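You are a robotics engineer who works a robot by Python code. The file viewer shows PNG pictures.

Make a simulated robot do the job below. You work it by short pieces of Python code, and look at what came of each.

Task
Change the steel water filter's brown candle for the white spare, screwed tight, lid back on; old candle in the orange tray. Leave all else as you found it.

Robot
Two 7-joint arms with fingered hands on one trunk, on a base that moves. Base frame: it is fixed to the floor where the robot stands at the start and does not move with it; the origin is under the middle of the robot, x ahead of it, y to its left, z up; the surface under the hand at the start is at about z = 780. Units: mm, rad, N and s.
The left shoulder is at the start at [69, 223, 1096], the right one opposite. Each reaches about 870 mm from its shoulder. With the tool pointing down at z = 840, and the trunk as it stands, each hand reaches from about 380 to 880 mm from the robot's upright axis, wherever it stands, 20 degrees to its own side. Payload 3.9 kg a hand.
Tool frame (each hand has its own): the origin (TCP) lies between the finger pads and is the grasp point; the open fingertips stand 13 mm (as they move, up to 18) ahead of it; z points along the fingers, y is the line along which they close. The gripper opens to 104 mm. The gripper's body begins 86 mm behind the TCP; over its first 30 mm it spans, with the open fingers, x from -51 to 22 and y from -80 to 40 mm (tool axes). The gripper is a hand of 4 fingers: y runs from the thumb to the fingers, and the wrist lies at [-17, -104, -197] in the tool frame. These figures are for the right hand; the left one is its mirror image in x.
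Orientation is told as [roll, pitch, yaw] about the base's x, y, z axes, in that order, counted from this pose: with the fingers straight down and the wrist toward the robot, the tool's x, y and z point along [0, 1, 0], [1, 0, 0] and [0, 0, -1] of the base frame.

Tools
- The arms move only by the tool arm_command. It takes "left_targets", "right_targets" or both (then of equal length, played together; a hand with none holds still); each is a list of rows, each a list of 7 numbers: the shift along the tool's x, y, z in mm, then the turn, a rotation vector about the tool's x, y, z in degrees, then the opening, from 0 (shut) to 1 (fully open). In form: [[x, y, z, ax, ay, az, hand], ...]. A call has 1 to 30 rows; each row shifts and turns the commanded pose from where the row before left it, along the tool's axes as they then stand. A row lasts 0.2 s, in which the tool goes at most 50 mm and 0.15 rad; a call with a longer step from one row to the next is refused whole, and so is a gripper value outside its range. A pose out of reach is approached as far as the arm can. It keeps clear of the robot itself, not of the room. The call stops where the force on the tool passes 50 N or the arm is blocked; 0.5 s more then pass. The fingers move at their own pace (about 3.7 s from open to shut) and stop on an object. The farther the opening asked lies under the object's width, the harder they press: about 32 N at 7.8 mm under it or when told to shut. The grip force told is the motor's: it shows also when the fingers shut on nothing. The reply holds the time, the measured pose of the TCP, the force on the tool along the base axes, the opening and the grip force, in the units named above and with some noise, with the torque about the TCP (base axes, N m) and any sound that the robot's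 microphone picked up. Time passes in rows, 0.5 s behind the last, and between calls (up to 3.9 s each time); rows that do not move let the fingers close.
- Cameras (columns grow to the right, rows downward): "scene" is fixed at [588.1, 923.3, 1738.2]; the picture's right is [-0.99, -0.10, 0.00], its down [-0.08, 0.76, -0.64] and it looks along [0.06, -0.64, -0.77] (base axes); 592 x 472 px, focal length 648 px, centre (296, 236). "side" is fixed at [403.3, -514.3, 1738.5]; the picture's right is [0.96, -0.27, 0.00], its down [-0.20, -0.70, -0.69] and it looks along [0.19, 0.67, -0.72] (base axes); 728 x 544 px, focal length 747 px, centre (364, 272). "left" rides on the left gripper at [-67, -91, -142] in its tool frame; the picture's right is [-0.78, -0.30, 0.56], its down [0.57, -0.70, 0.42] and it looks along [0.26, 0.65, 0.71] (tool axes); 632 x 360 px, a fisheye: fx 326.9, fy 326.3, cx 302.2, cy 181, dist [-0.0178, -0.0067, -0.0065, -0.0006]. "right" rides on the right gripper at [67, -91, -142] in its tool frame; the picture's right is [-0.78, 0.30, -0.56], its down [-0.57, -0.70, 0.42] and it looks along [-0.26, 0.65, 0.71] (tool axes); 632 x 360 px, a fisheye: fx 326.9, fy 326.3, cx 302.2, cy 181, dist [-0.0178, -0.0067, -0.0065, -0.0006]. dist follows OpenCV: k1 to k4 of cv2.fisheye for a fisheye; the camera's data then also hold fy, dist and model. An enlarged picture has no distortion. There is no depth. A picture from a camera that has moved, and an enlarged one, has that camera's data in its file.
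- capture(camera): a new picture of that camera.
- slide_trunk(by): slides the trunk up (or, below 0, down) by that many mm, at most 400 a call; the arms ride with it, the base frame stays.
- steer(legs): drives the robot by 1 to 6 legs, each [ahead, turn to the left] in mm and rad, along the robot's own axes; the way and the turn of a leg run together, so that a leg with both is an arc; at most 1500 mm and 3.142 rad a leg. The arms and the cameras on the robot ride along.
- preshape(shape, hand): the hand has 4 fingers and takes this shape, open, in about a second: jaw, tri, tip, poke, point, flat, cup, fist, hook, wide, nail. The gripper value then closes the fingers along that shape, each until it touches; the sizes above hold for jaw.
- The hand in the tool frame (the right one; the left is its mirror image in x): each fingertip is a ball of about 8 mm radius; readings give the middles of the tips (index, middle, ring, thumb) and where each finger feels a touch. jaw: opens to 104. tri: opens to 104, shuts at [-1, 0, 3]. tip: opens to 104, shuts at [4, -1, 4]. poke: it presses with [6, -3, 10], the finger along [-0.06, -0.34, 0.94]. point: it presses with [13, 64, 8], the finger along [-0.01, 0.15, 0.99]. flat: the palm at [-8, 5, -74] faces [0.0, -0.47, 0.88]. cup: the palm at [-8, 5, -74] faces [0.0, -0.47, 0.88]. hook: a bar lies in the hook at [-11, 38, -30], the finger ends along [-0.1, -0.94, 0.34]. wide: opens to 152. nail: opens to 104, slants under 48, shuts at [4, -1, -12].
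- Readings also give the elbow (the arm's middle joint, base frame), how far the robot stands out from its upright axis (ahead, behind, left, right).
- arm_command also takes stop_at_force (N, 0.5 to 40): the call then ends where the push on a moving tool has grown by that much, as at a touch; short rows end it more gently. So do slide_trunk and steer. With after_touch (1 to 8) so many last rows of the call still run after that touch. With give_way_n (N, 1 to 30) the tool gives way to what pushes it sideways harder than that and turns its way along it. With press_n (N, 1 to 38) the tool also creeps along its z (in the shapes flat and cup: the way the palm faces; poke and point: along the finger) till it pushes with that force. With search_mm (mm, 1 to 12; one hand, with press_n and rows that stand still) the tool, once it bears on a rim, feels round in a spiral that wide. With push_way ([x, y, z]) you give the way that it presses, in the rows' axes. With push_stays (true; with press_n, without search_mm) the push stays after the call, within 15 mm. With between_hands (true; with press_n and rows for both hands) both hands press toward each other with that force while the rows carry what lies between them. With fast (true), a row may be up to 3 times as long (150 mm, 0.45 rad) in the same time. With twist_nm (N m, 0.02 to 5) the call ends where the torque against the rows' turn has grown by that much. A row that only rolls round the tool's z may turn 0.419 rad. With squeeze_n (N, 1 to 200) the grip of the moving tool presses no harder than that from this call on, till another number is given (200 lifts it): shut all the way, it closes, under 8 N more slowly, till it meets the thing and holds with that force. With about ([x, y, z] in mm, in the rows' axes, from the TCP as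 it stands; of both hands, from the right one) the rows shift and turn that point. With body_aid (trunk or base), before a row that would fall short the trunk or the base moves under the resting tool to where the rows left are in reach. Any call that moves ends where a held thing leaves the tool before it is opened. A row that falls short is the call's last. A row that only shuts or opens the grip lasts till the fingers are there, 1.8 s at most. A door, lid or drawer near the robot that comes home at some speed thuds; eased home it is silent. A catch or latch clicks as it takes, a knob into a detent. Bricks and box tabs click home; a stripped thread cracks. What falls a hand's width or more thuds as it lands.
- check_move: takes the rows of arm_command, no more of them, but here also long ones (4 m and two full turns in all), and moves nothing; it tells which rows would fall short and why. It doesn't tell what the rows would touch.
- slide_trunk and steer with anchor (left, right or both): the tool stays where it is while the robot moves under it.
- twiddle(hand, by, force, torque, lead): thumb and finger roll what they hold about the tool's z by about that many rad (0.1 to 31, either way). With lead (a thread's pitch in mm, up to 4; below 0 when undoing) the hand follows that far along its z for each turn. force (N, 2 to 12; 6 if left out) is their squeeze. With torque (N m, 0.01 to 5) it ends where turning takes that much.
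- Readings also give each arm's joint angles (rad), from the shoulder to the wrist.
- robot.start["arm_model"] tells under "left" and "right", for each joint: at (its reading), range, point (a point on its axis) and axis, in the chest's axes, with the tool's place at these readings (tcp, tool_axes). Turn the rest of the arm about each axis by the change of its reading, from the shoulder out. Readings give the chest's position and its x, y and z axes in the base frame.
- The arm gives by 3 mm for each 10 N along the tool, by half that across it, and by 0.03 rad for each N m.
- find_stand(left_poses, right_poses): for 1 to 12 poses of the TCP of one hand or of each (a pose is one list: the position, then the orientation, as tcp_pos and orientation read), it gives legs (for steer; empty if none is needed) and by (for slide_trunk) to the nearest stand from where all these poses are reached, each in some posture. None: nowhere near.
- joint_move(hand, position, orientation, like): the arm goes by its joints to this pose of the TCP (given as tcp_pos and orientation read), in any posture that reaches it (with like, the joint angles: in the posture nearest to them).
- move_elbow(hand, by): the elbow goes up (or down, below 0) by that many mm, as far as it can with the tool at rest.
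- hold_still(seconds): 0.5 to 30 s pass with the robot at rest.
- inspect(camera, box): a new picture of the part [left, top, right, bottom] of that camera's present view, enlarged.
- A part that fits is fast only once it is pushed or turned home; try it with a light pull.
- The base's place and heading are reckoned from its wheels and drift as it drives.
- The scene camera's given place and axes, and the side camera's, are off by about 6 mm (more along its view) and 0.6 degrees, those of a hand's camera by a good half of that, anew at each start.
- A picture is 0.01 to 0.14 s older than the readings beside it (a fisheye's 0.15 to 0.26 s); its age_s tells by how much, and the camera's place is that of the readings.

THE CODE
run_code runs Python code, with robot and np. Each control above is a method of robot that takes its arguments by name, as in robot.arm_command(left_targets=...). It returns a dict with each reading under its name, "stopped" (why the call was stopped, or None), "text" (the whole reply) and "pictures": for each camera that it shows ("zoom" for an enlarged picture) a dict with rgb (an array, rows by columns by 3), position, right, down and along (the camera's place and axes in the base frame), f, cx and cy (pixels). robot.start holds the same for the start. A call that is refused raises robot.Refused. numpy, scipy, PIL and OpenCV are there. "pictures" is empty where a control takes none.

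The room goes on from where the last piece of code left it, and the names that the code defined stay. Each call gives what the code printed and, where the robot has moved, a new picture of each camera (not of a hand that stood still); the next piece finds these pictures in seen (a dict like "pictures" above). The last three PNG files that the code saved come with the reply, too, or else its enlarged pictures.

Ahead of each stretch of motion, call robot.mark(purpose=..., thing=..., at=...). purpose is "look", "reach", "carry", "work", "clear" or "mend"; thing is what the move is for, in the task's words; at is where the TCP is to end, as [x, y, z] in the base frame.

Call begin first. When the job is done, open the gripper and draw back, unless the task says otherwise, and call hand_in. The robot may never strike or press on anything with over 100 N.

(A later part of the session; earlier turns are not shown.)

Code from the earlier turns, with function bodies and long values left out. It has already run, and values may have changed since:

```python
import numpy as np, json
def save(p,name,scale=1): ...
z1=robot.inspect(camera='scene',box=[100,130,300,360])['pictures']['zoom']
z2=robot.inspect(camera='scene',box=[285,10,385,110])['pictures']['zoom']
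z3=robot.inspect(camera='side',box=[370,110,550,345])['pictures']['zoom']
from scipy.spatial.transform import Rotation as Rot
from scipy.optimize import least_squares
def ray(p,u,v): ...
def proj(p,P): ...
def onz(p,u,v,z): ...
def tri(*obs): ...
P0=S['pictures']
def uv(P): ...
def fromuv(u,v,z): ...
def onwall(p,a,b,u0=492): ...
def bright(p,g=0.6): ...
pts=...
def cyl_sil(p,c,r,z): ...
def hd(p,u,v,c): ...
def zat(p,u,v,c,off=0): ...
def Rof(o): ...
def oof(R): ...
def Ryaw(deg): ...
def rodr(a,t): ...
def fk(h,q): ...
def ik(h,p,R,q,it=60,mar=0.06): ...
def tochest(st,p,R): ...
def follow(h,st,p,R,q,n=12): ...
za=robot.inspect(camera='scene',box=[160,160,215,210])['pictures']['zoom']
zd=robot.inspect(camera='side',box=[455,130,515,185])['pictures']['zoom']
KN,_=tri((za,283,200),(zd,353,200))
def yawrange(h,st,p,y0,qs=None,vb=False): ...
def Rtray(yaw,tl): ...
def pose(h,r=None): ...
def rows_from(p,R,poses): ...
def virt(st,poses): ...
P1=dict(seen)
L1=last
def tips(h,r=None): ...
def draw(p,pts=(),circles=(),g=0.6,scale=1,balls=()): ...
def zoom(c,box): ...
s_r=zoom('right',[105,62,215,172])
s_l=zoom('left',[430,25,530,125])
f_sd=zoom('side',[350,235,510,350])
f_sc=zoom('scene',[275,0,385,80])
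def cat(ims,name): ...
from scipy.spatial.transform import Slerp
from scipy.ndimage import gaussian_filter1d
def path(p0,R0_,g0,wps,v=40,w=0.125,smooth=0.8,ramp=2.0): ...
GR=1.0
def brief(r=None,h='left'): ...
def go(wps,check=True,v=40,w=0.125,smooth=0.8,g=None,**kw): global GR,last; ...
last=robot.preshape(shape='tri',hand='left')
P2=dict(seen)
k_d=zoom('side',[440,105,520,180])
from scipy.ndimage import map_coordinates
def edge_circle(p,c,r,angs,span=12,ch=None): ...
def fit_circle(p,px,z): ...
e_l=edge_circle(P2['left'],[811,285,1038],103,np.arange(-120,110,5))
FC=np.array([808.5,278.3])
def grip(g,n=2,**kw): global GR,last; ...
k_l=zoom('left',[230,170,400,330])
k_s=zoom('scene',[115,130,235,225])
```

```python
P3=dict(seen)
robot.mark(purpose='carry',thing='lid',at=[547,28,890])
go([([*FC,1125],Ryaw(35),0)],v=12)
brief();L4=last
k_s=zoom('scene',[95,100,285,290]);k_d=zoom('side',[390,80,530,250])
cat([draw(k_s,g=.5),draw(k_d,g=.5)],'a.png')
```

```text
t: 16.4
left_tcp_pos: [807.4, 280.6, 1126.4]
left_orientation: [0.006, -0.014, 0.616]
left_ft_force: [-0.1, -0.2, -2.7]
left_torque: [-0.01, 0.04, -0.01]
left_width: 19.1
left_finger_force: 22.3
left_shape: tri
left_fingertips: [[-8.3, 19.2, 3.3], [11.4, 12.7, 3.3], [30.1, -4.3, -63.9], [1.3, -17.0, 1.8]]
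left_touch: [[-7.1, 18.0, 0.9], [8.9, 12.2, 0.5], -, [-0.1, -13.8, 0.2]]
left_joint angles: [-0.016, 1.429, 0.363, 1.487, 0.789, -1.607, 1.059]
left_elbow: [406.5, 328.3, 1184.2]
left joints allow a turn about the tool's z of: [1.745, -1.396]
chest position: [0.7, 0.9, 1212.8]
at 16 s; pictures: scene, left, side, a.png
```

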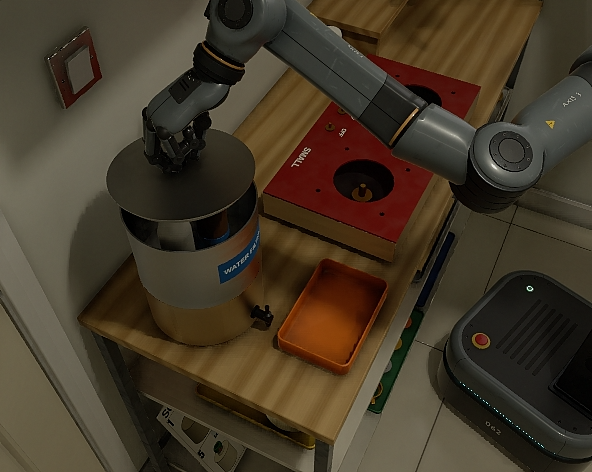

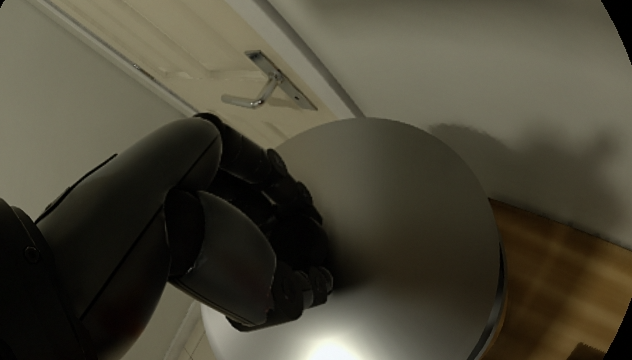

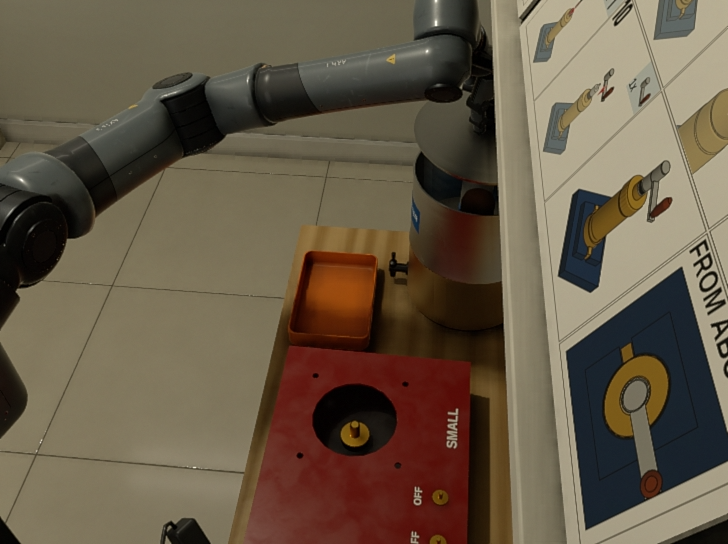

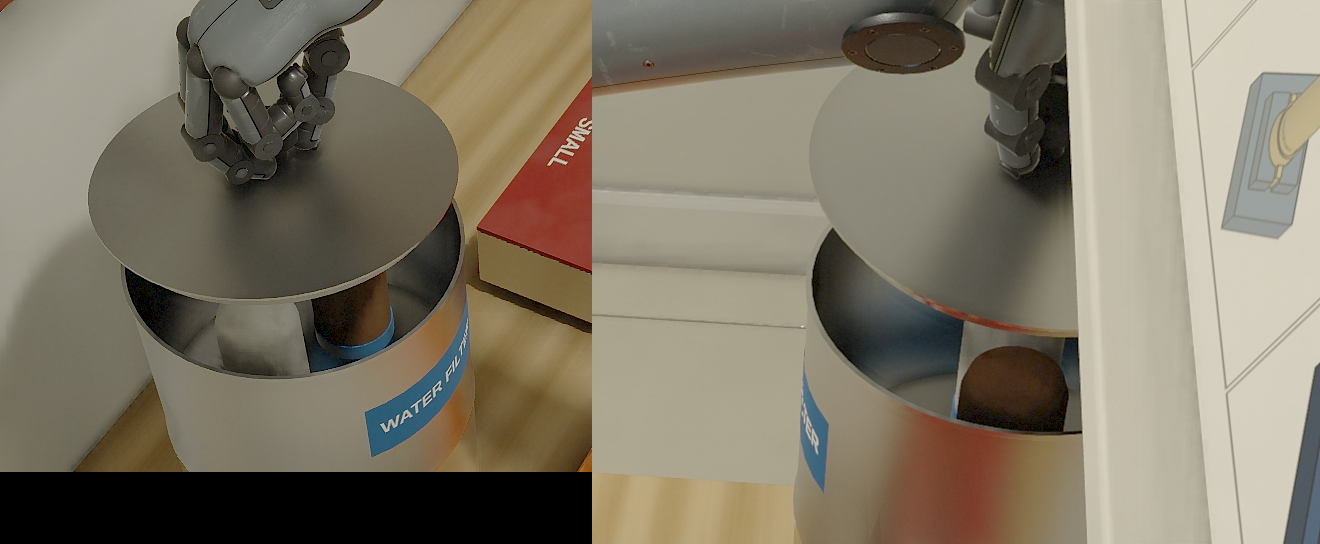

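```python
P4=dict(seen)
OFF=np.array([2.4,6.9,-1.5])
def shifted(p,off=None):
    q=dict(p);q['position']=np.array(p['position'])-(OFF if off is None else off);return q
def circ3d(obs,r,c0,free_r=False):
    def res(x):
        n=np.array([x[3],x[4],1.]);n/=np.linalg.norm(n);out=[]
        for p,px in obs:
            for q in px:
                o,d=ray(p,*q);X=o+d*((x[:3]-o)@n)/(d@n);out.append(np.linalg.norm(X-x[:3])-(x[5] if free_r else r))
        return out
    s=least_squares(res,[*c0,0,0]+([r] if free_r else []),loss='soft_l1',f_scale=0.5);return s.x,np.median(np.abs(s.fun))
def edge_px(p,c,angs,r0,r1,ch=None):
    im=np.asarray(p['rgb'],float).mean(2);out=[]
    for a in np.radians(angs):
        rr=np.linspace(r0,r1,200);q=np.array(c)+np.c_[rr*np.cos(a),rr*np.sin(a)]
        val=gaussian_filter1d(map_coordinates(im,[q[:,1]-.5,q[:,0]-.5],order=1),3,order=1);out.append(q[np.argmax(np.abs(val))])
    return out
ps=[(88,197),(97,160),(125,123),(170,92),(352,73),(400,90),(440,120),(458,165),(445,212),(400,260),(340,288),(260,299),(190,291),(130,265),(98,230)]
pd=[(809-592,155),(818-592,112),(845-592,76),(822-592,210),(860-592,259),(925-592,299),(1000-592,323),(1070-592,330)]
pl=[(285,146),(320,126),(365,118),(410,124),(450,145),(480,180),(496,220),(500,265),(493,305),(476,345),(202,310),(208,340)]
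x,e=circ3d([(shifted(k_s),ps),(shifted(k_d),pd),(P4['left'],pl)],103.3,[808,280,1098]);print(x,e,np.degrees(x[3:5]))
print(circ3d([(shifted(k_s),ps),(shifted(k_d),pd)],103.3,[808,280,1098]),circ3d([(P4['left'],pl)],104,[808,280,1098]))
p,R=pose('left');n=np.array([x[3],x[4],1]);n/=np.linalg.norm(n)
LIDc=R.T@(x[:3]-p);LIDn=R.T@n;print(LIDc,LIDn)
```

```text
[ 809.43   282.262 1103.493    0.013   -0.083] 0.7835162660582853 [ 0.749 -4.773]
(array([ 809.949,  283.878, 1103.787,   -0.003,   -0.094]), np.float64(0.6297859591077639)) (array([ 806.108,  281.626, 1106.19 ,    0.034,   -0.033]), np.float64(0.06499074863663878))
[ 0.046  2.296 22.942] [-0.069 -0.023 -0.997]
at 16 s; pictures: none, as the robot has not moved
```

```python
CMD=pose('left')
def go(wps,check=True,v=40,w=0.125,smooth=0.8,g=None,ramp=2.0,**kw):
    global last,GR,CMD
    p,R=CMD;ps=path(p,R,GR,wps,v,w,smooth,ramp)
    if g is not None: ps=[(a,b,g) for a,b,_ in ps]
    rows=rows_from(p,R,ps)
    assert len(rows)<=30,len(rows)
    if check:
        t=robot.check_move(left_targets=rows)['text']
        if not t.startswith('every row'): print(t);raise RuntimeError('not in reach')
    last=robot.arm_command(left_targets=rows,**kw);GR=rows[-1][6]
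    CMD=ps[-1][:2]
    if last['stopped']: print('STOPPED',last['stopped']);CMD=pose('left')
    return last
def level(R,n_tool,target=np.array([0,0,1.])):
    n=R@n_tool;ax=np.cross(n,target);s=np.linalg.norm(ax)
    return rodr(ax/s,np.arctan2(s,n@target))@R if s>1e-9 else R
LS=np.array([541,18.])
Rl=level(Ryaw(55),LIDn)
robot.mark(purpose='carry',thing='lid',at=[*LS,885])
go([([655,125,1122],level(Ryaw(46),LIDn),0),([*LS,975],Rl,0),([*LS,905],Rl,0)],v=35,smooth=1.0)
brief()
if not last['stopped']:
    go([([*LS,868],Rl,0)],v=3,stop_at_force=2.5,ramp=1)
    brief()
L5=last
```

```text
t: 20.3
left_tcp_pos: [540.8, 17.2, 906.0]
left_orientation: [-0.07, 0.026, 0.955]
left_ft_force: [0.0, -0.2, -3.4]
left_torque: [0.0, 0.02, 0.02]
left_width: 19.1
left_finger_force: 22.5
left_shape: tri
left_fingertips: [[-8.3, 19.2, 3.3], [11.4, 12.7, 3.3], [30.1, -4.3, -63.9], [0.2, -17.6, 1.9]]
left_touch: [[-7.6, 17.9, 1.3], [8.7, 11.9, 1.9], -, [-1.6, -14.2, -1.2]]
left_joint angles: [0.222, 1.396, -0.672, 2.405, 0.777, -1.923, 2.662]
left_elbow: [423.9, 299.8, 1155.5]
left joints allow a turn about the tool's z of: [1.92, -0.349]
chest position: [0.2, 0.1, 1214.4]
STOPPED stopped in row 9 (left hand): the force on the tool changed by as much as was asked; the commanded pose now lies on the row's line, as far along as the tool got
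t: 22.6
left_tcp_pos: [541.3, 17.4, 887.5]
left_orientation: [-0.07, 0.028, 0.954]
left_ft_force: [-0.2, -0.1, -2.5]
left_torque: [-0.04, 0.02, -0.03]
left_width: 19.4
left_finger_force: 22.0
left_shape: tri
left_fingertips: [[-8.3, 18.8, 3.5], [11.4, 12.7, 3.3], [30.1, -4.3, -63.9], [0.2, -17.6, 1.9]]
left_touch: [[-7.1, 18.0, 0.9], [9.5, 11.1, 2.1], -, [0.2, -14.3, -0.6]]
left_joint angles: [0.215, 1.367, -0.714, 2.374, 0.724, -1.899, 2.663]
left_elbow: [419.9, 296.9, 1146.6]
left joints allow a turn about the tool's z of: [1.745, -0.349]
chest position: [0.2, 0.2, 1214.4]
stopped in row 9 (left hand): the force on the tool changed by as much as was asked; the commanded pose now lies on the row's line, as far along as the tool got
at 23 s; pictures: scene, left, side
```

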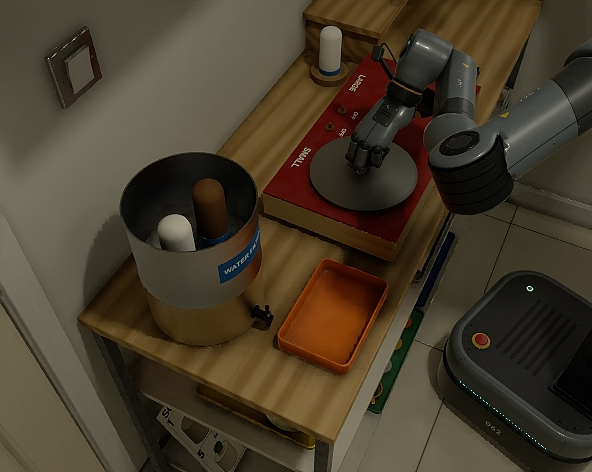

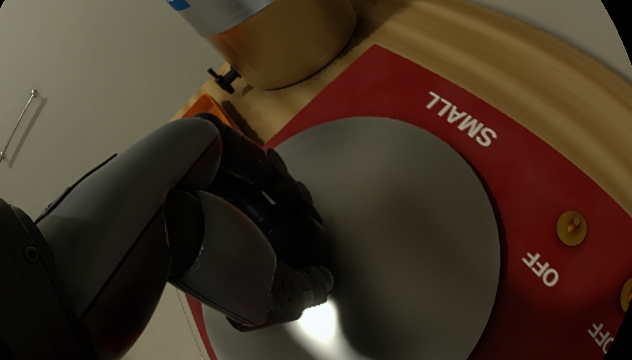

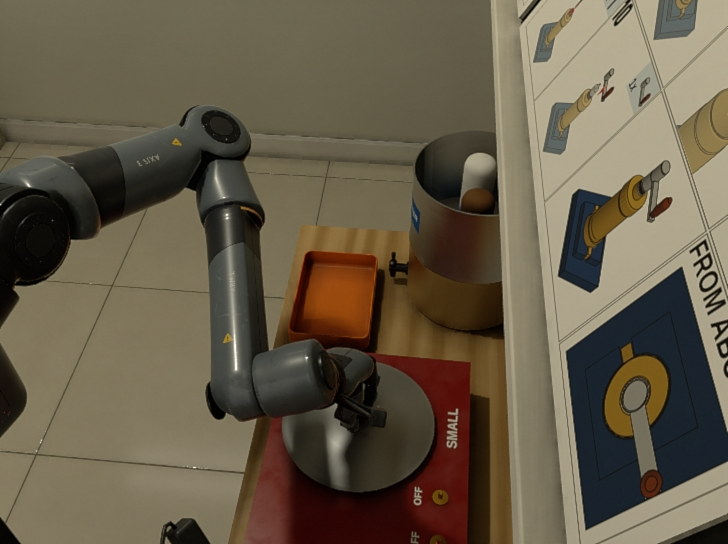

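```python
P5=dict(seen)
i_s=zoom('scene',[110,140,270,268]);i_d=zoom('side',[400,122,535,222])
l_s=zoom('scene',[295,120,430,225]);l_d=zoom('side',[270,350,450,505]);l_l=zoom('left',[400,120,600,330])
cat([draw(i_s,g=.5,scale=1.2),draw(i_d,g=.5)],'a.png');cat([draw(l_s,g=.5),draw(l_d,g=.5)],'b.png');draw(l_l,g=.5).save('c.png')
```

```text
at 23 s; pictures: a.png, b.png, c.png
```

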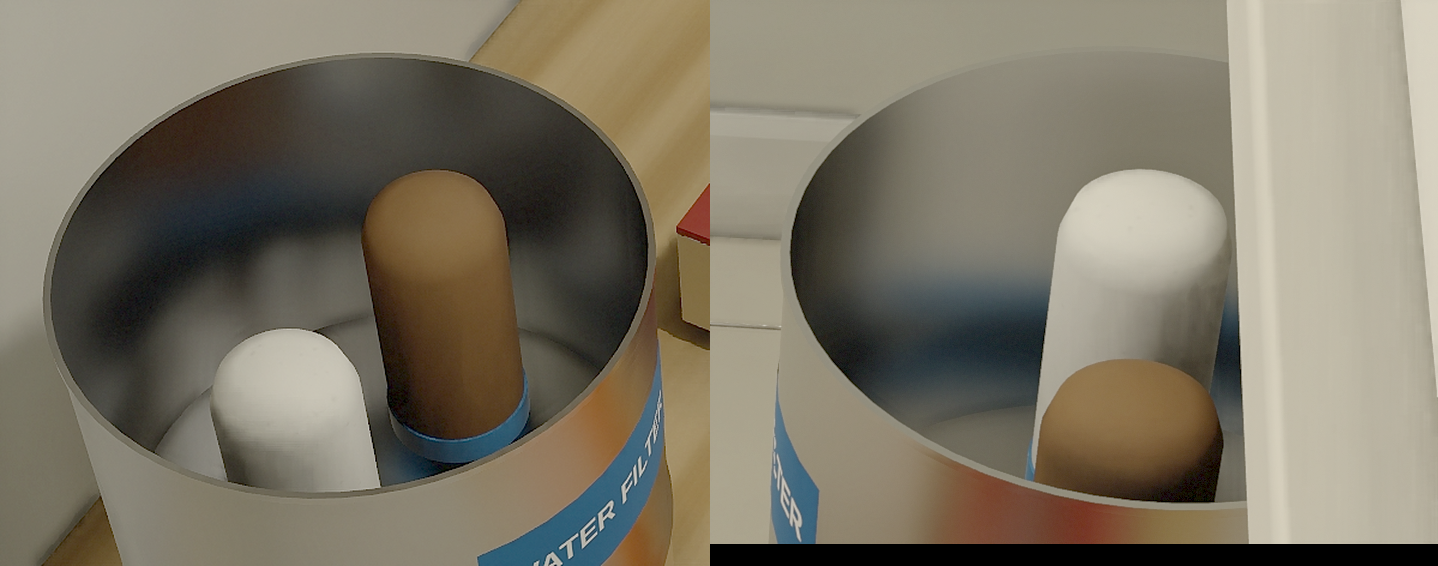

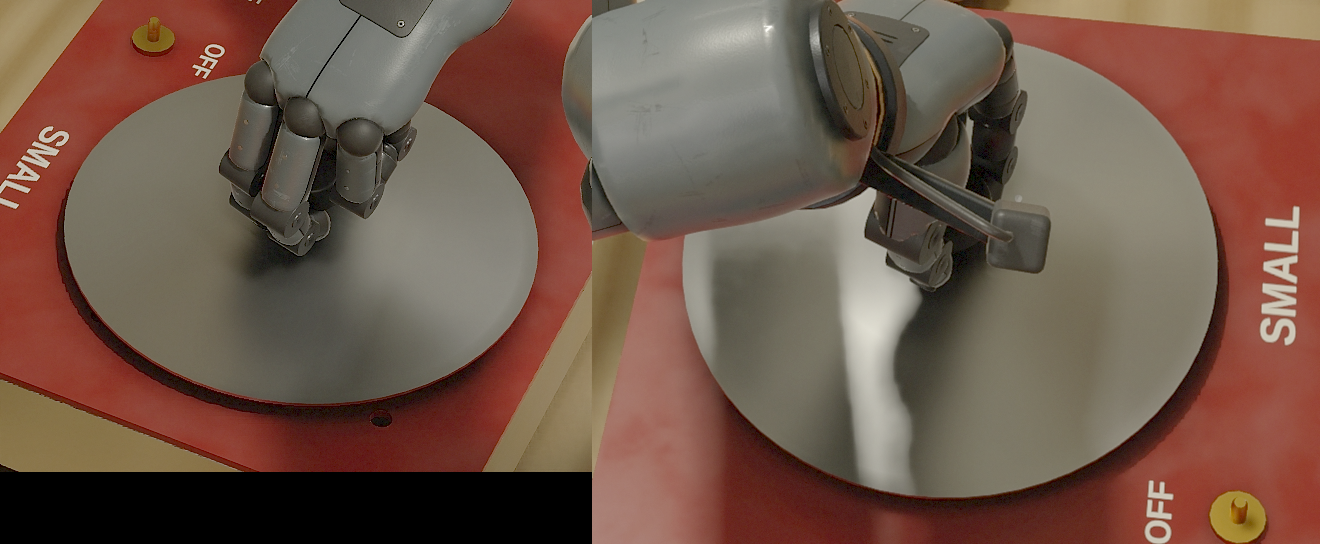

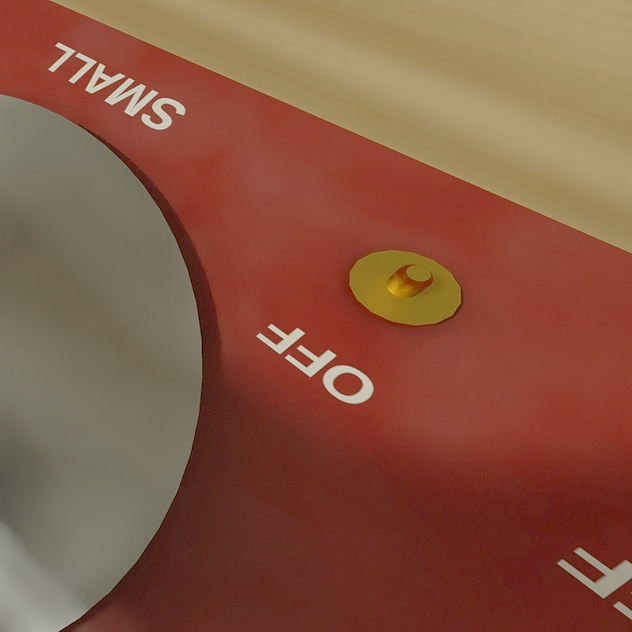

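```python
A=shifted(i_s);B=shifted(i_d)
rs=np.array([(51,300),(62,240),(100,175),(170,113),(270,71),(380,57),(480,72),(570,116),(630,180),(648,250),(630,330),(570,402),(470,464),(310,493),(200,475),(110,422),(65,360)])/1.2
rd=np.array([(790,260),(800,205),(830,155),(860,125),(805,320),(850,385),(920,440),(1030,486),(1150,502),(1240,500)])-[710,0]
print('rim inner',circ3d([(A,rs),(B,rd)],97,[808,278,1035],True))
def cylfit(obs,c0):
    r=least_squares(lambda c:[hd(p,u,v,c)-c[2] for p,u,v in obs],c0);return r.x,r.fun.round(1)
def raydist_ell(p,u,v,c,r,h):
    o,d=ray(p,u,v);s=np.array([1,1,r/h]);o=(o-c)*s;d=d*s;d/=np.linalg.norm(d);return np.linalg.norm(np.cross(o,d))-r
def candfit(side,dome,c0):
    f=lambda c:[hd(p,u,v,c)-c[3] for p,u,v in side]+[raydist_ell(p,u,v,np.array([c[0],c[1],c[2]-c[4]]),c[3],c[4]) for p,u,v in dome]
    r=least_squares(f,c0);return r.x.round(1),np.abs(r.fun).max().round(2)
a=lambda L:[(A,u/1.2,v/1.2) for u,v in L];bb=lambda L:[(B,u-710,v) for u,v in L]
print('brown',candfit(a([(365,270),(386,385),(511,255),(523,365)])+bb([(1040,440),(1036,480),(1223,450),(1218,495)]),a([(372,205),(400,178),(435,169),(475,178),(500,205)])+bb([(1060,385),(1090,365),(1135,358),(1180,368),(1210,395)]),[790,240,1015,25,13]))
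print('white',candfit(a([(213,430),(225,480),(367,420),(377,480)])+bb([(1052,270),(1038,410),(1228,260),(1213,380)]),a([(220,365),(250,336),(290,328),(330,338),(355,368)])+bb([(1070,200),(1100,175),(1145,168),(1190,178),(1220,205)]),[825,320,1015,25,13]))
print('blue front bottom',zat(A,455/1.2,463/1.2,[792,238],-26.5),'top',zat(A,455/1.2,440/1.2,[792,238],-25))
cr=lambda L:[(s_r,u,v) for u,v in L];cl=lambda L:[(s_l,u-632,v) for u,v in L]
print('spare',candfit(cr([(312,225),(277,345),(492,290),(440,410)])+cl([(791,305),(815,410),(945,250),(957,370)]),cr([(330,185),(355,162),(400,155),(450,172),(487,207)])+cl([(795,245),(830,207),(880,188),(915,193),(935,212)]),[630,-390,905,25,13]))
```

```text
rim inner (array([ 808.644,  278.338, 1038.285,   -0.009,    0.004,   98.73 ]), np.float64(0.43965859387169814))
brown (array([ 791.2,  238.3, 1032.8,   25.3,   22.4]), np.float64(1.16))
white (array([ 826.7,  317.2, 1032.3,   25.1,   20.6]), np.float64(1.1))
blue front bottom 916.6380128259293 top 927.894980252461
spare (array([ 622.1, -385.6,  924.4,   25.1,   32.5]), np.float64(2.66))
at 23 s; pictures: none, as the robot has not moved
```

```python
CMD=(np.array([*LS,886.6]),Rl)
go([([*LS,880],Rl,0)],v=1.5,stop_at_force=4,ramp=1)
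brief()
```

```text
STOPPED stopped in row 4 (left hand): the force on the tool changed by as much as was asked; the commanded pose now lies on the row's line, as far along as the tool got
t: 23.8
left_tcp_pos: [540.8, 17.7, 888.2]
left_orientation: [-0.07, 0.028, 0.954]
left_ft_force: [0.4, 0.1, -1.8]
left_torque: [-0.07, 0.05, 0.03]
left_width: 19.5
left_finger_force: 22.0
left_shape: tri
left_fingertips: [[-8.3, 18.8, 3.5], [11.4, 12.7, 3.3], [30.1, -4.3, -63.9], [0.2, -17.6, 1.9]]
left_touch: [[-7.5, 18.5, 0.7], [9.2, 11.9, 2.3], -, [0.1, -14.2, 0.0]]
left_joint angles: [0.211, 1.368, -0.712, 2.375, 0.724, -1.897, 2.663]
left_elbow: [419.6, 298.7, 1144.6]
left joints allow a turn about the tool's z of: [1.745, -0.349]
chest position: [0.2, 0.2, 1214.4]
stopped in row 4 (left hand): the force on the tool changed by as much as was asked; the commanded pose now lies on the row's line, as far along as the tool got
at 24 s; pictures: scene, side
```

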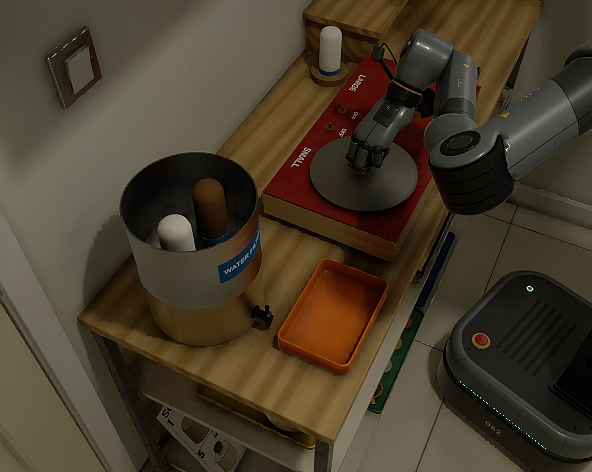

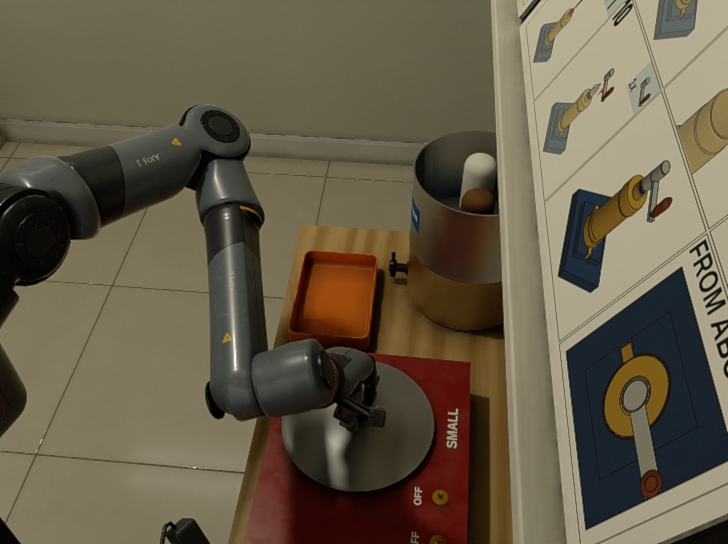

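```python
BC=np.array([791.2,238.3])
robot.mark(purpose='clear',thing='lid',at=[*LS,950])
grip(0.48,1)
print(last['left_width'],last['left_ft_force'])
CMD=pose('left')
robot.mark(purpose='reach',thing='brown candle',at=[*BC,1006])
go([([LS[0]+3,LS[1],965],Ryaw(55),0.52),([690,130,1085],Ryaw(22),0.6),([*BC,1082],Ryaw(-16),0.6),([*BC,1054],Ryaw(-20),0.6)],v=40,smooth=0.7)
brief();L6=last
h_s=zoom('scene',[120,95,290,235]);h_d=zoom('side',[400,110,545,225]);h_l=zoom('left',[230,130,480,360])
cat([draw(h_s,g=.5,balls=tips('left')+OFF,scale=1.2),draw(h_d,g=.5,balls=tips('left')+OFF)],'a.png')
draw(h_l,g=.5,circles=[([*BC,1012],25),([*BC,928],25),([*FC,1038],98.5)],balls=tips('left'),scale=1.3).save('b.png')
```

```text
50.9 [-0.6, 0.7, 2.4]
t: 29.5
left_tcp_pos: [791.6, 238.3, 1053.2]
left_orientation: [-0.005, 0.002, -0.34]
left_ft_force: [-0.6, 0.2, 0.2]
left_torque: [0.02, 0.0, -0.01]
left_width: 61.9
left_finger_force: 0.1
left_shape: tri
left_fingertips: [[-9.5, 38.0, 3.8], [10.7, 39.2, 4.3], [30.0, -8.0, -53.8], [0.2, -39.0, 2.8]]
left_joint angles: [0.658, 2.115, -1.094, 1.587, 2.063, -0.593, 0.042]
left_elbow: [361.7, 326.7, 1347.3]
left joints allow a turn about the tool's z of: [1.222, -2.618]
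chest position: [-0.0, 0.3, 1214.6]
at 29 s; pictures: scene, left, side, a.png, b.png
```

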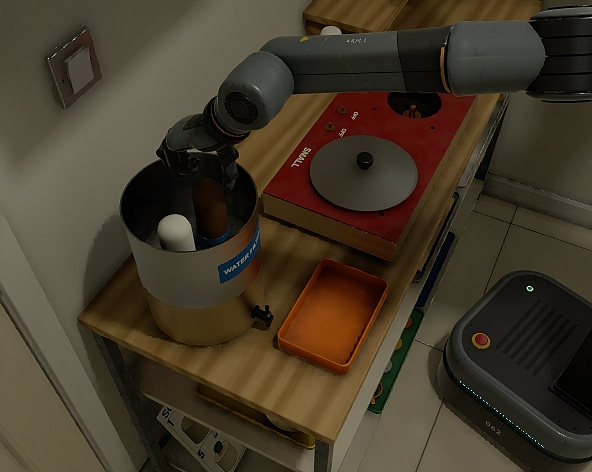

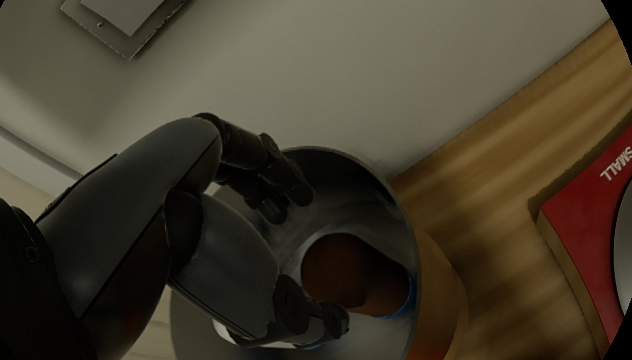

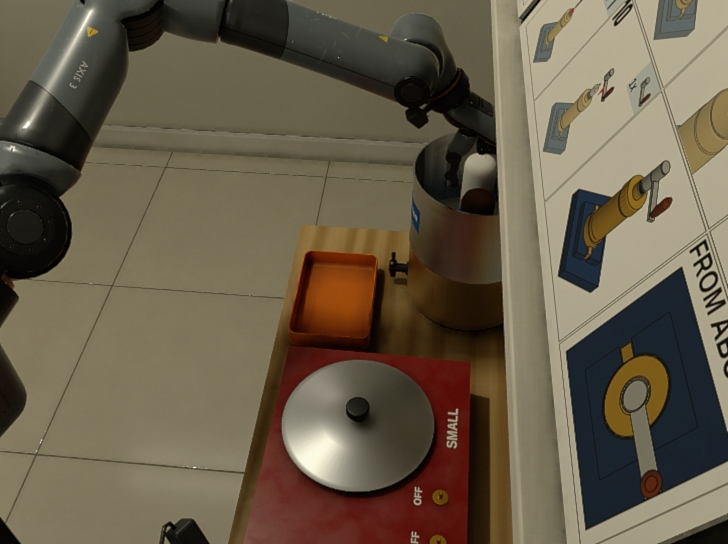

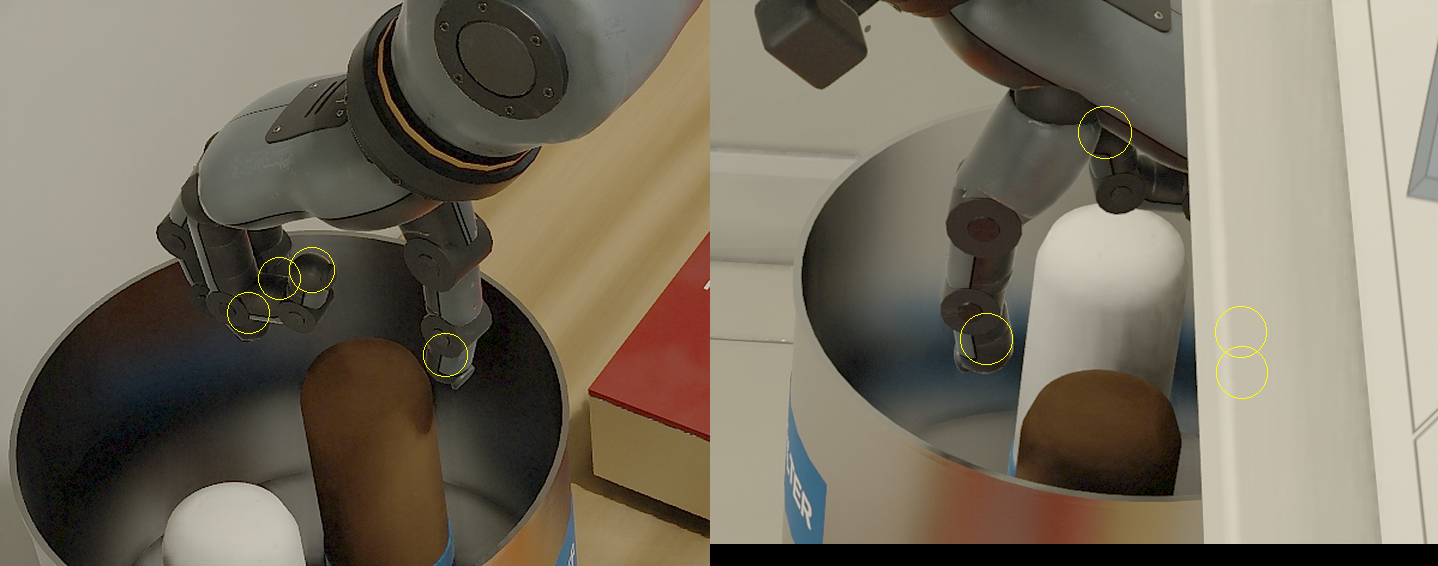

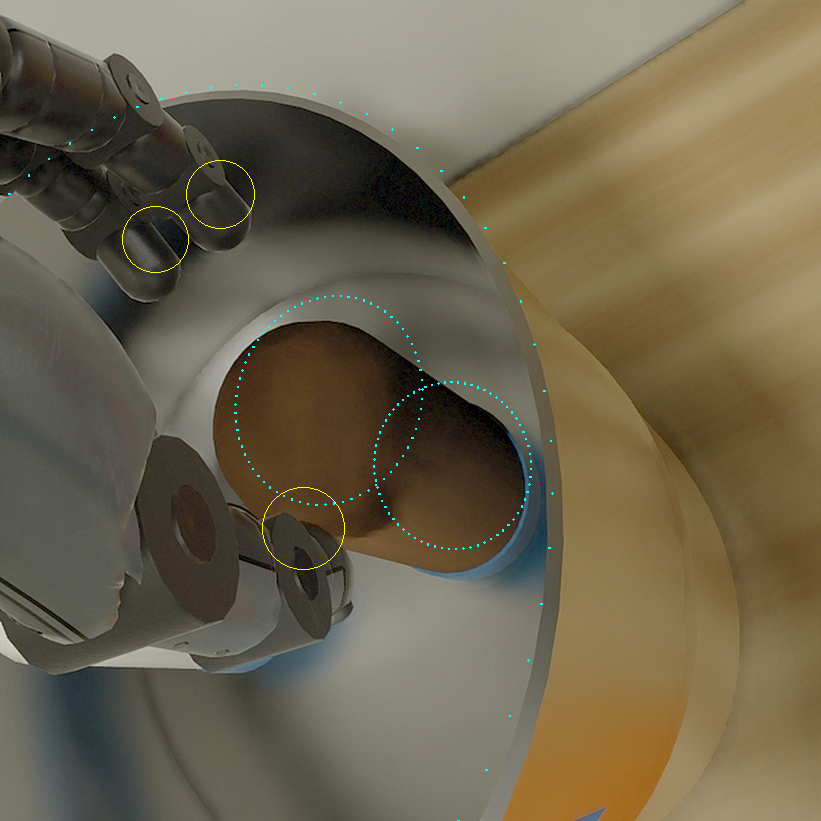

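```python
P6=dict(seen)
def blob(p,u,v,w=6):
    im=np.asarray(p['rgb'],float)[:,:,0]
    for _ in range(3):
        a,b=int(u),int(v);s=im[max(b-w,0):b+w+1,max(a-w,0):a+w+1];m=np.clip(np.median(s)*0.75-s,0,None)
        yy,xx=np.mgrid[:s.shape[0],:s.shape[1]];u=(m*xx).sum()/m.sum()+max(a-w,0)+.5;v=(m*yy).sum()/m.sum()+max(b-w,0)+.5
    return u,v
def ob(cam,p,u,v,L=None,s=0.7): return dict(cam=cam,p=p,u=u,v=v,s=s)
def obb(cam,p,u,v): return ob(cam,p,*blob(p,u,v),s=0.5)
l1=P1['left'];r1=P1['right'];sc2=P0['scene'];sd2=P2['side']
PT={
'h1':[obb('scene',sc2,318,190),obb('side',sd2,405,384),obb('left',l1,385,354)],
'h2':[obb('scene',sc2,382,214),obb('side',sd2,316,376)],
'h3':[obb('scene',sc2,347,148),obb('side',sd2,398,465),obb('left',l1,457,280)],
'h4':[obb('scene',sc2,408,170),obb('side',sd2,300,455),obb('left',l1,529,346)],
'h5':[obb('scene',sc2,374,109),obb('left',l1,522,193),obb('right',r1,12,179)],
'h6':[obb('scene',sc2,432,127),obb('left',l1,597,249)],
'h7':[obb('left',l1,564,121),obb('right',r1,104,218)],
'h8':[obb('scene',sc2,453,92),obb('right',r1,77,329)],
'stub':[ob('scene',l_s,153,19,s=2),ob('side',l_d,1240-592,504,s=2),ob('left',l_l,419,273,s=2)],
'c_bl':[ob('scene',i_s,677/1.2,233/1.2,s=2),ob('side',sd2,470.5,362.5),ob('left',P5['left'],374,43.5,s=1),ob('left',P6['left'],539,207.5,s=1)],
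'c_br':[ob('left',s_l,1162-632,322,s=3),ob('right',s_r,388,572,s=3)],
'box':[ob('left',s_l,733-632,111,s=4),ob('scene',z2,143,12,s=4),ob('right',r1,226,65,s=1.5)],
'knob':[ob('scene',za,283,200,s=5),ob('side',zd,353,200,s=5),ob('left',P2['left'],349.7,271.7,s=1)],
'tap':[ob('scene',z1,433.5,363,s=2),ob('side',z3,210.5,331,s=2),ob('left',P5['left'],209.5,70.5,s=1.5)],
'ip':[ob('left',h_l,192/1.3,523/1.3,s=2),ob('side',h_d,981-710,231,s=2)],
'dip':[ob('left',h_l,306/1.3,573/1.3,s=2),ob('side',h_d,971-710,316,s=2)],
}
# fingertips: (obs, reading, index)
TP=[(ob('left',h_l,220/1.3,221/1.3,s=3),L6,0),(ob('left',h_l,151/1.3,273/1.3,s=3),L6,1),(ob('side',h_d,984-710,345,s=5),L6,3),(ob('scene',h_s,448/1.2,361/1.2,s=4),L6,3),
    (ob('scene',f_sc,1211-728,319,s=4),L1,3),(ob('scene',f_sc,845-728,198,s=4),L1,2),(ob('side',f_sd,88,251,s=5),L1,3)]
CI={'scene':0,'side':1,'left':2,'right':3}
def corr(cam,p,x=None):
    x=CAL if x is None else x
    d=x[6*CI[cam]:6*CI[cam]+6];M=np.array([p['right'],p['down'],p['along']]).T;N=M@Rot.from_rotvec(np.radians(d[3:])).as_matrix()
    q=dict(p);q['position']=np.array(p['position'])+M@d[:3];q['right'],q['down'],q['along']=N.T;return q
names=list(PT);X0=np.array([tri(*[(o['p'],o['u'],o['v']) for o in PT[n]])[0] for n in names])
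rl=np.array([(170,105),(240,98),(320,110),(400,152),(460,218),(505,300),(535,400),(547,500),(540,610),(515,710),(475,810)])/1.3
RIM=[('scene',i_s,rs),('side',i_d,rd),('left',h_l,rl)]
LIDR=[('scene',z1,np.array(pts)),('left',P2['left'],e_l[::3])]
a=lambda L:[('scene',i_s,u/1.2,v/1.2) for u,v in L];bb=lambda L:[('side',i_d,u-710,v) for u,v in L];hl=lambda L:[('left',h_l,u/1.3,v/1.3) for u,v in L]
BS=a([(365,270),(386,385),(511,255),(523,365)])+bb([(1040,440),(1036,480),(1223,450),(1218,495)])+hl([(385,343),(430,374),(480,407),(360,554),(410,566)])
SS=[('right',s_r,u,v) for u,v in [(312,225),(277,345),(492,290),(440,410)]]+[('left',s_l,u-632,v) for u,v in [(791,305),(815,410),(945,250),(957,370)]]+[('scene',z2,u,v) for u,v in [(225.5,125),(221.5,250),(327.5,125),(321.5,250)]]
def unpack(x): n=len(names);return x[24:24+3*n].reshape(n,3),x[24+3*n:]
def resid(x,vb=False):
    X,e=unpack(x);out=[]
    for k in range(4): out+=list(x[6*k:6*k+3]/(6 if k<2 else 3))+list(x[6*k+3:6*k+6]/(.6 if k<2 else .4))
    for n,P in zip(names,X):
        for o in PT[n]:
            q=corr(o['cam'],o['p'],x);mm=np.linalg.norm(P-q['position'])/q['f'];r_=(proj(q,P)[0]-[o['u'],o['v']])*mm
            out+=list(r_/np.hypot(o['s']*mm,0.9 if o['cam']=='left' else 0.2))
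            if vb:print(n,o['cam'],r_.round(1))
    for o,Lr,i in TP:
        p,R=pose('left',Lr);t=np.array(Lr['left_fingertips'][i])+(np.array([0,0.2,1])*e[0] if i==3 else np.array([0,-.75,.66])*e[1]);P=p+R@t
        q=corr(o['cam'],o['p'],x);mm=np.linalg.norm(P-q['position'])/q['f'];r_=(proj(q,P)[0]-[o['u'],o['v']])*mm;out+=list(r_/1.3)
        if vb:print('tip',i,o['cam'],r_.round(1))
    out+=[e[0]/3,e[1]/3]
    for S_,z,r in ((RIM,e[4],e[5]),(LIDR,e[6],e[7])):
        for cam,p,px in S_:
            q=corr(cam,p,x);r_=np.array([np.linalg.norm(onz(q,*w,z)[:2]-e[2:4])-r for w in px]);out+=list(r_/1.5)
            if vb:print('rim',cam,r_.round(1))
    for S_,c in ((BS,e[8:10]),(SS,e[10:12])):
        r_=np.array([hd(corr(cam,p,x),u,v,c)-e[12] for cam,p,u,v in S_]);out+=list(r_/1.2)
        if vb:print('cyl',r_.round(1))
    return np.array(out)
x0=np.r_[np.zeros(24),X0.ravel(),0,0,*FC,1038,98,1040,103,*BC,622,-386,25]
sol=least_squares(resid,x0,loss='soft_l1',x_scale='jac',max_nfev=30);CAL=sol.x[:24]
resid(sol.x,True);print(CAL.reshape(4,6));X,e=unpack(sol.x);print(dict(zip(names,X.round(1))));print(e)
cov=np.linalg.inv(sol.jac.T@sol.jac);print(np.sqrt(np.diag(cov))[-13:])
p,R=pose('left');print('thumb pins',(X[-2:]-p)@R)
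```

```text
h1 scene [ 0.1 -0.1]
h1 side [-0.1  0.2]
h1 left [-0.6  0.1]
h2 scene [-0.2 -0. ]
h2 side [-0.2  0. ]
h3 scene [-0.4 -0.1]
h3 side [-0.2  0.1]
h3 left [-0.2 -0.1]
h4 scene [-0.2 -0.1]
h4 side [-0.2  0. ]
h4 left [-0.2  0. ]
h5 scene [ 0.2 -0. ]
h5 left [-0.2  0. ]
h5 right [ 0. -0.]
h6 scene [-0.2  0. ]
h6 left [0.3 0. ]
h7 left [0. 0.]
h7 right [ 0. -0.]
h8 scene [0.3 0.1]
h8 right [ 0.  -0.1]
stub scene [0.2 0.1]
stub side [ 0.4 -0.3]
stub left [0.  0.6]
c_bl scene [-0.9 -0.3]
c_bl side [ 0.4 -0.4]
c_bl left [-0.2  2.1]
c_bl left [1.9 0.3]
c_br left [-0.1 -0.1]
c_br right [-0.   0.1]
box left [-1. -0.]
box scene [ 0.6 -0.2]
box right [0.  0.9]
knob scene [-0.2 -0.1]
knob side [0.5 0.3]
knob left [-1.7  1.6]
tap scene [-0.1  0. ]
tap side [0.2 0.1]
tap left [-0.6  0.3]
ip left [-0.1 -0.1]
ip side [-0.  0.]
dip left [-0.4 -0.4]
dip side [-0.3  0.1]
tip 0 left [ 0.4 -1.1]
tip 1 left [ 1.1 -2.9]
tip 3 side [0.6 0.8]
tip 3 scene [ 0.8 -1.7]
tip 3 scene [ 0.1 -0.4]
tip 2 scene [0.6 0.8]
tip 3 side [0.1 0.6]
rim scene [-0.3 -0.3  0.1  1.4  1.3  0.9 -0.1 -0.8  0.2  0.1  0.4 -0.6  0.   0.1
  0.3 -0.4 -0.6]
rim side [ 0.  -0.3 -0.3  0.1  0.   0.6  1.4  1.7 -0.1 -0.4]
rim left [-0.5 -0.7 -0.   0.4 -0.  -0.2 -0.2 -0.1 -0.2 -0.8 -1. ]
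rim scene [-1.2  1.1  2.6  2.5 -1.2 -1.7 -2.4 -1.8 -0.2  2.2  2.   0.6 -0.4 -0.5
 -0.9 -1. ]
rim left [-0.3 -0.   1.3  0.2  0.2  0.2 -0.1 -0.3 -0.7 -1.2 -1.6  0.9  8.5  1.7
 -0. ]
cyl [ 0.2 -0.   0.9  0.4 -0.6 -0.7 -0.3  0.3 -0.3 -0.3  0.1  0.2 -0. ]
cyl [ 0.4  0.1 -0.4  0.9 -0.1 -0.1 -0.1  0.2 -0.  -0.1 -0.7  0.2]
[[-8.703 -2.748  1.306  0.155  0.55   0.615]
 [ 1.044  0.525 -1.417  0.03  -0.095  0.439]
 [ 1.196 -5.031  4.262 -0.112 -0.367  0.15 ]
 [ 0.1   -0.608  3.069 -0.041  0.089  0.179]]
{'h1': array([627.6,  67.6, 856.2]), 'h2': array([507.9, 118.1, 856.8]), 'h3': array([577.6, -52.2, 856.8]), 'h4': array([457.6,  -2.2, 857.2]), 'h5': array([ 523.4, -179.9,  858.6]), 'h6': array([ 403.5, -130.3,  857.9]), 'h7': array([ 473.3, -299.6,  858.1]), 'h8': array([ 353. , -249.2,  858.7]), 'stub': array([ 615.2, -111.7,  870.9]), 'c_bl': array([732.7,  79.5, 853.9]), 'c_br': array([ 539.7, -382.1,  856.3]), 'box': array([ 700.7, -486.4,  892.2]), 'knob': array([ 810. ,  279.1, 1077.5]), 'tap': array([694.8, 332.6, 849.4]), 'ip': array([ 745.1,  241.9, 1104. ]), 'dip': array([ 746.3,  246.2, 1068.7])}
[  -0.049    0.204  810.122  279.578 1040.58    98.922 1043.158  103.871
  791.945  240.661  628.108 -391.036   25.141]
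[1.696 1.419 0.75  0.711 1.823 0.435 1.99  0.531 0.833 0.812 1.692 2.863
 0.275]
thumb pins [[-12.332 -45.156 -50.627]
 [ -7.706 -45.388 -15.42 ]]
at 29 s; pictures: none, as the robot has not moved
```

```python
BC=np.array([791.7,240.4]);FC=np.array([810.0,279.5]);ZG=1008
robot.mark(purpose='reach',thing='brown candle',at=[*BC,ZG])
go([([*BC,1035],Ryaw(-25),0.62),([*BC,ZG],Ryaw(-28),0.62)],v=14,stop_at_force=7)
brief()
if not last['stopped']:
    grip(0.0,3,squeeze_n=30);brief()
L7=last
def look(name='a.png'):
    global h_s,h_d,h_l
    h_s=zoom('scene',[110,115,290,265]);h_d=zoom('side',[400,115,545,230]);h_l=zoom('left',[200,110,460,350])
    cat([draw(h_s,g=.5),draw(h_l,g=.5,scale=.8),draw(h_d,g=.5,scale=.8)],name)
look()
```

```text
t: 32.0
left_tcp_pos: [790.9, 239.7, 1005.5]
left_orientation: [-0.004, 0.001, -0.482]
left_ft_force: [0.1, 0.5, -0.9]
left_torque: [0.03, 0.0, 0.01]
left_width: 64.2
left_finger_force: 0.1
left_shape: tri
left_fingertips: [[-10.1, 39.1, 4.0], [10.7, 39.2, 4.3], [30.0, -8.0, -53.8], [-0.1, -41.3, 3.3]]
left_joint angles: [0.684, 2.032, -1.18, 1.504, 2.239, -0.555, -0.274]
left_elbow: [376.7, 325.4, 1325.0]
left joints allow a turn about the tool's z of: [1.047, 0.0]
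chest position: [0.1, 0.3, 1214.6]
t: 34.0
left_tcp_pos: [791.1, 239.8, 1005.6]
left_orientation: [-0.004, 0.001, -0.482]
left_ft_force: [0.9, 0.4, -0.3]
left_mean force: [0.28, -0.04, 0.05]
left_torque: [-0.01, -0.02, 0.01]
left_width: 37.3
left_finger_force: 21.1
left_shape: tri
left_fingertips: [[-9.1, 28.4, 4.1], [11.0, 26.8, 4.5], [30.2, -5.6, -62.6], [1.5, -29.6, 3.0]]
left_touch: [[-8.9, 24.1, 4.0], [8.9, 23.0, 3.7], -, [-0.1, -24.5, 3.0]]
left_joint angles: [0.684, 2.032, -1.178, 1.504, 2.239, -0.555, -0.272]
left_elbow: [376.7, 325.4, 1325.0]
left joints allow a turn about the tool's z of: [1.047, 0.0]
chest position: [0.2, 0.3, 1214.6]
at 34 s; pictures: scene, left, side, a.png
```

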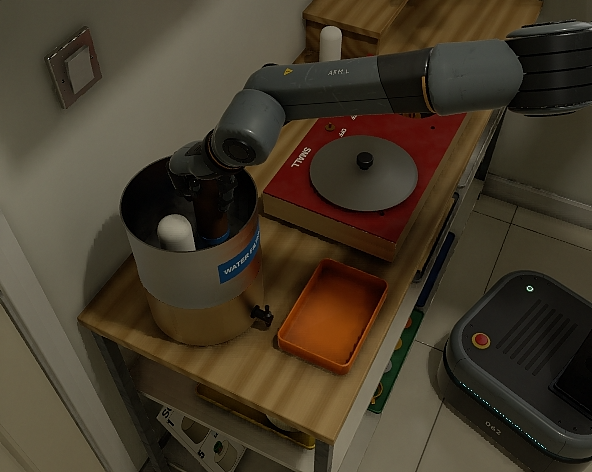

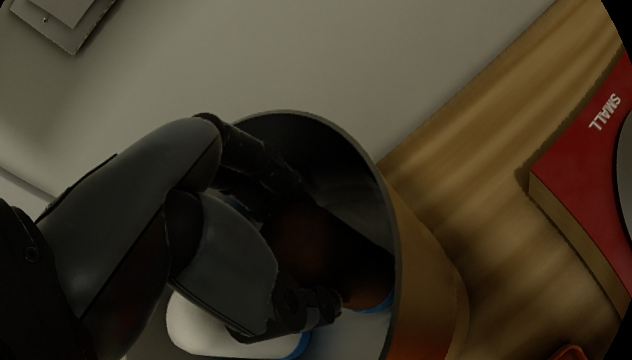

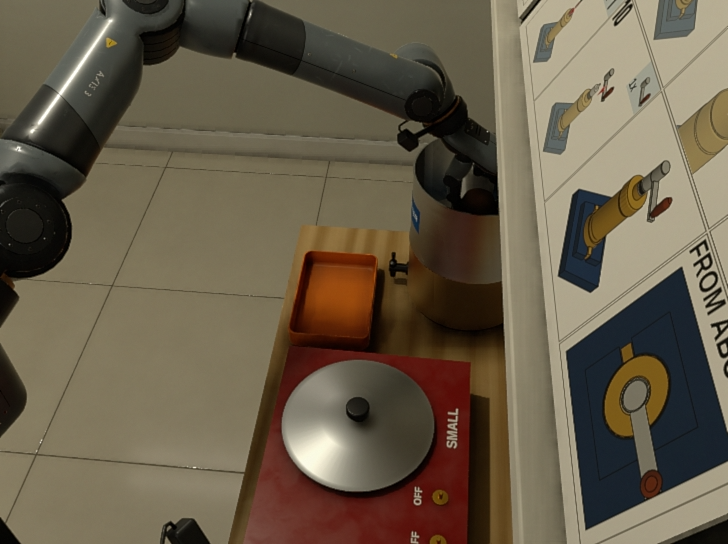

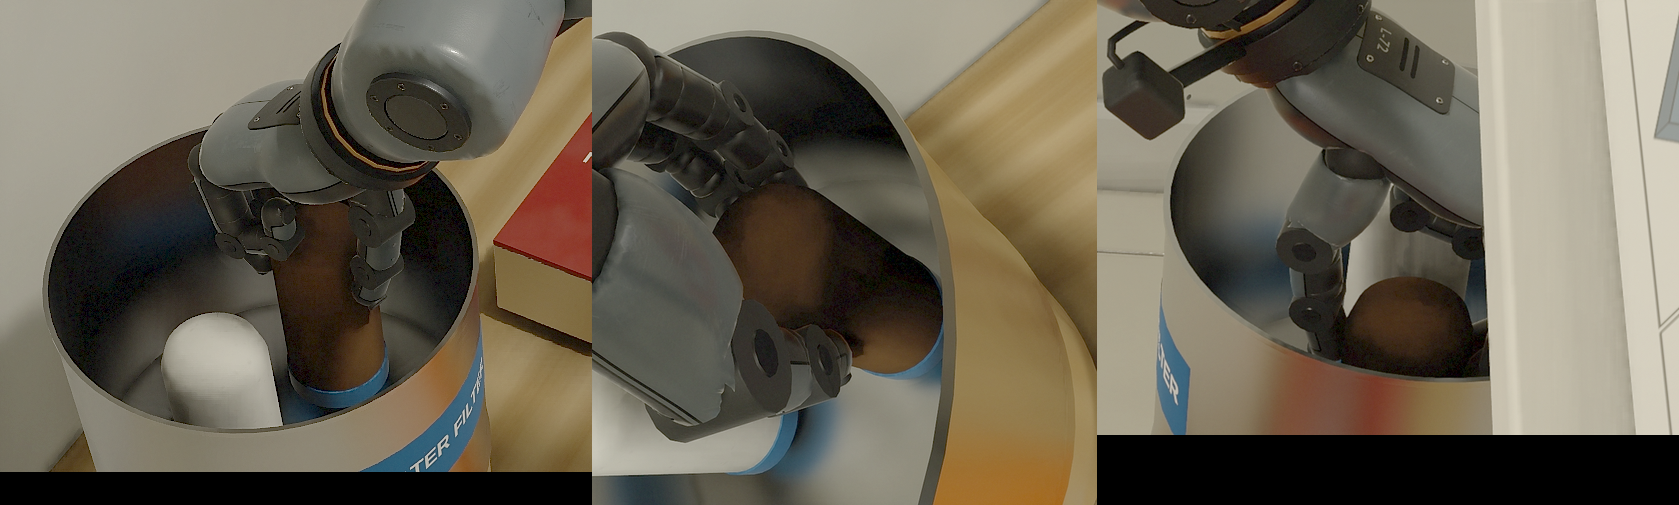

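```python
CMD=(np.array([791.0,239.75,1005.55]),Rof([-0.004,0.001,-0.482]));BC=np.array([790.9,239.6]);ZG=1005.6
def stroke(y0,y1,z0,z1,g,n=3): return [([*BC,z0+(z1-z0)*s],Ryaw(y0+(y1-y0)*s),g) for s in np.linspace(0,1,n+1)[1:]]
for y1 in (30,110,125):
    ps=path(*CMD,0,stroke(-27.6,y1,ZG,ZG+2,0),w=0.14)
    print(y1,len(ps),robot.check_move(left_targets=rows_from(*CMD,ps))['text'])
```

```text
30 10 every row is in reach
left fingertips at the last pose, as now bent (base frame): [[822.0, 247.0, 1003.0], [810.0, 263.0, 1003.0], [772.0, 263.0, 1069.0], [765.0, 226.0, 1004.0]]
110 20 every row is in reach
left fingertips at the last pose, as now bent (base frame): [[791.0, 271.0, 1002.0], [773.0, 262.0, 1002.0], [766.0, 225.0, 1068.0], [801.0, 212.0, 1003.0]]
125 22 every row is in reach
left fingertips at the last pose, as now bent (base frame): [[783.0, 269.0, 1003.0], [768.0, 256.0, 1003.0], [771.0, 218.0, 1069.0], [808.0, 215.0, 1004.0]]
at 34 s; pictures: scene, side
```

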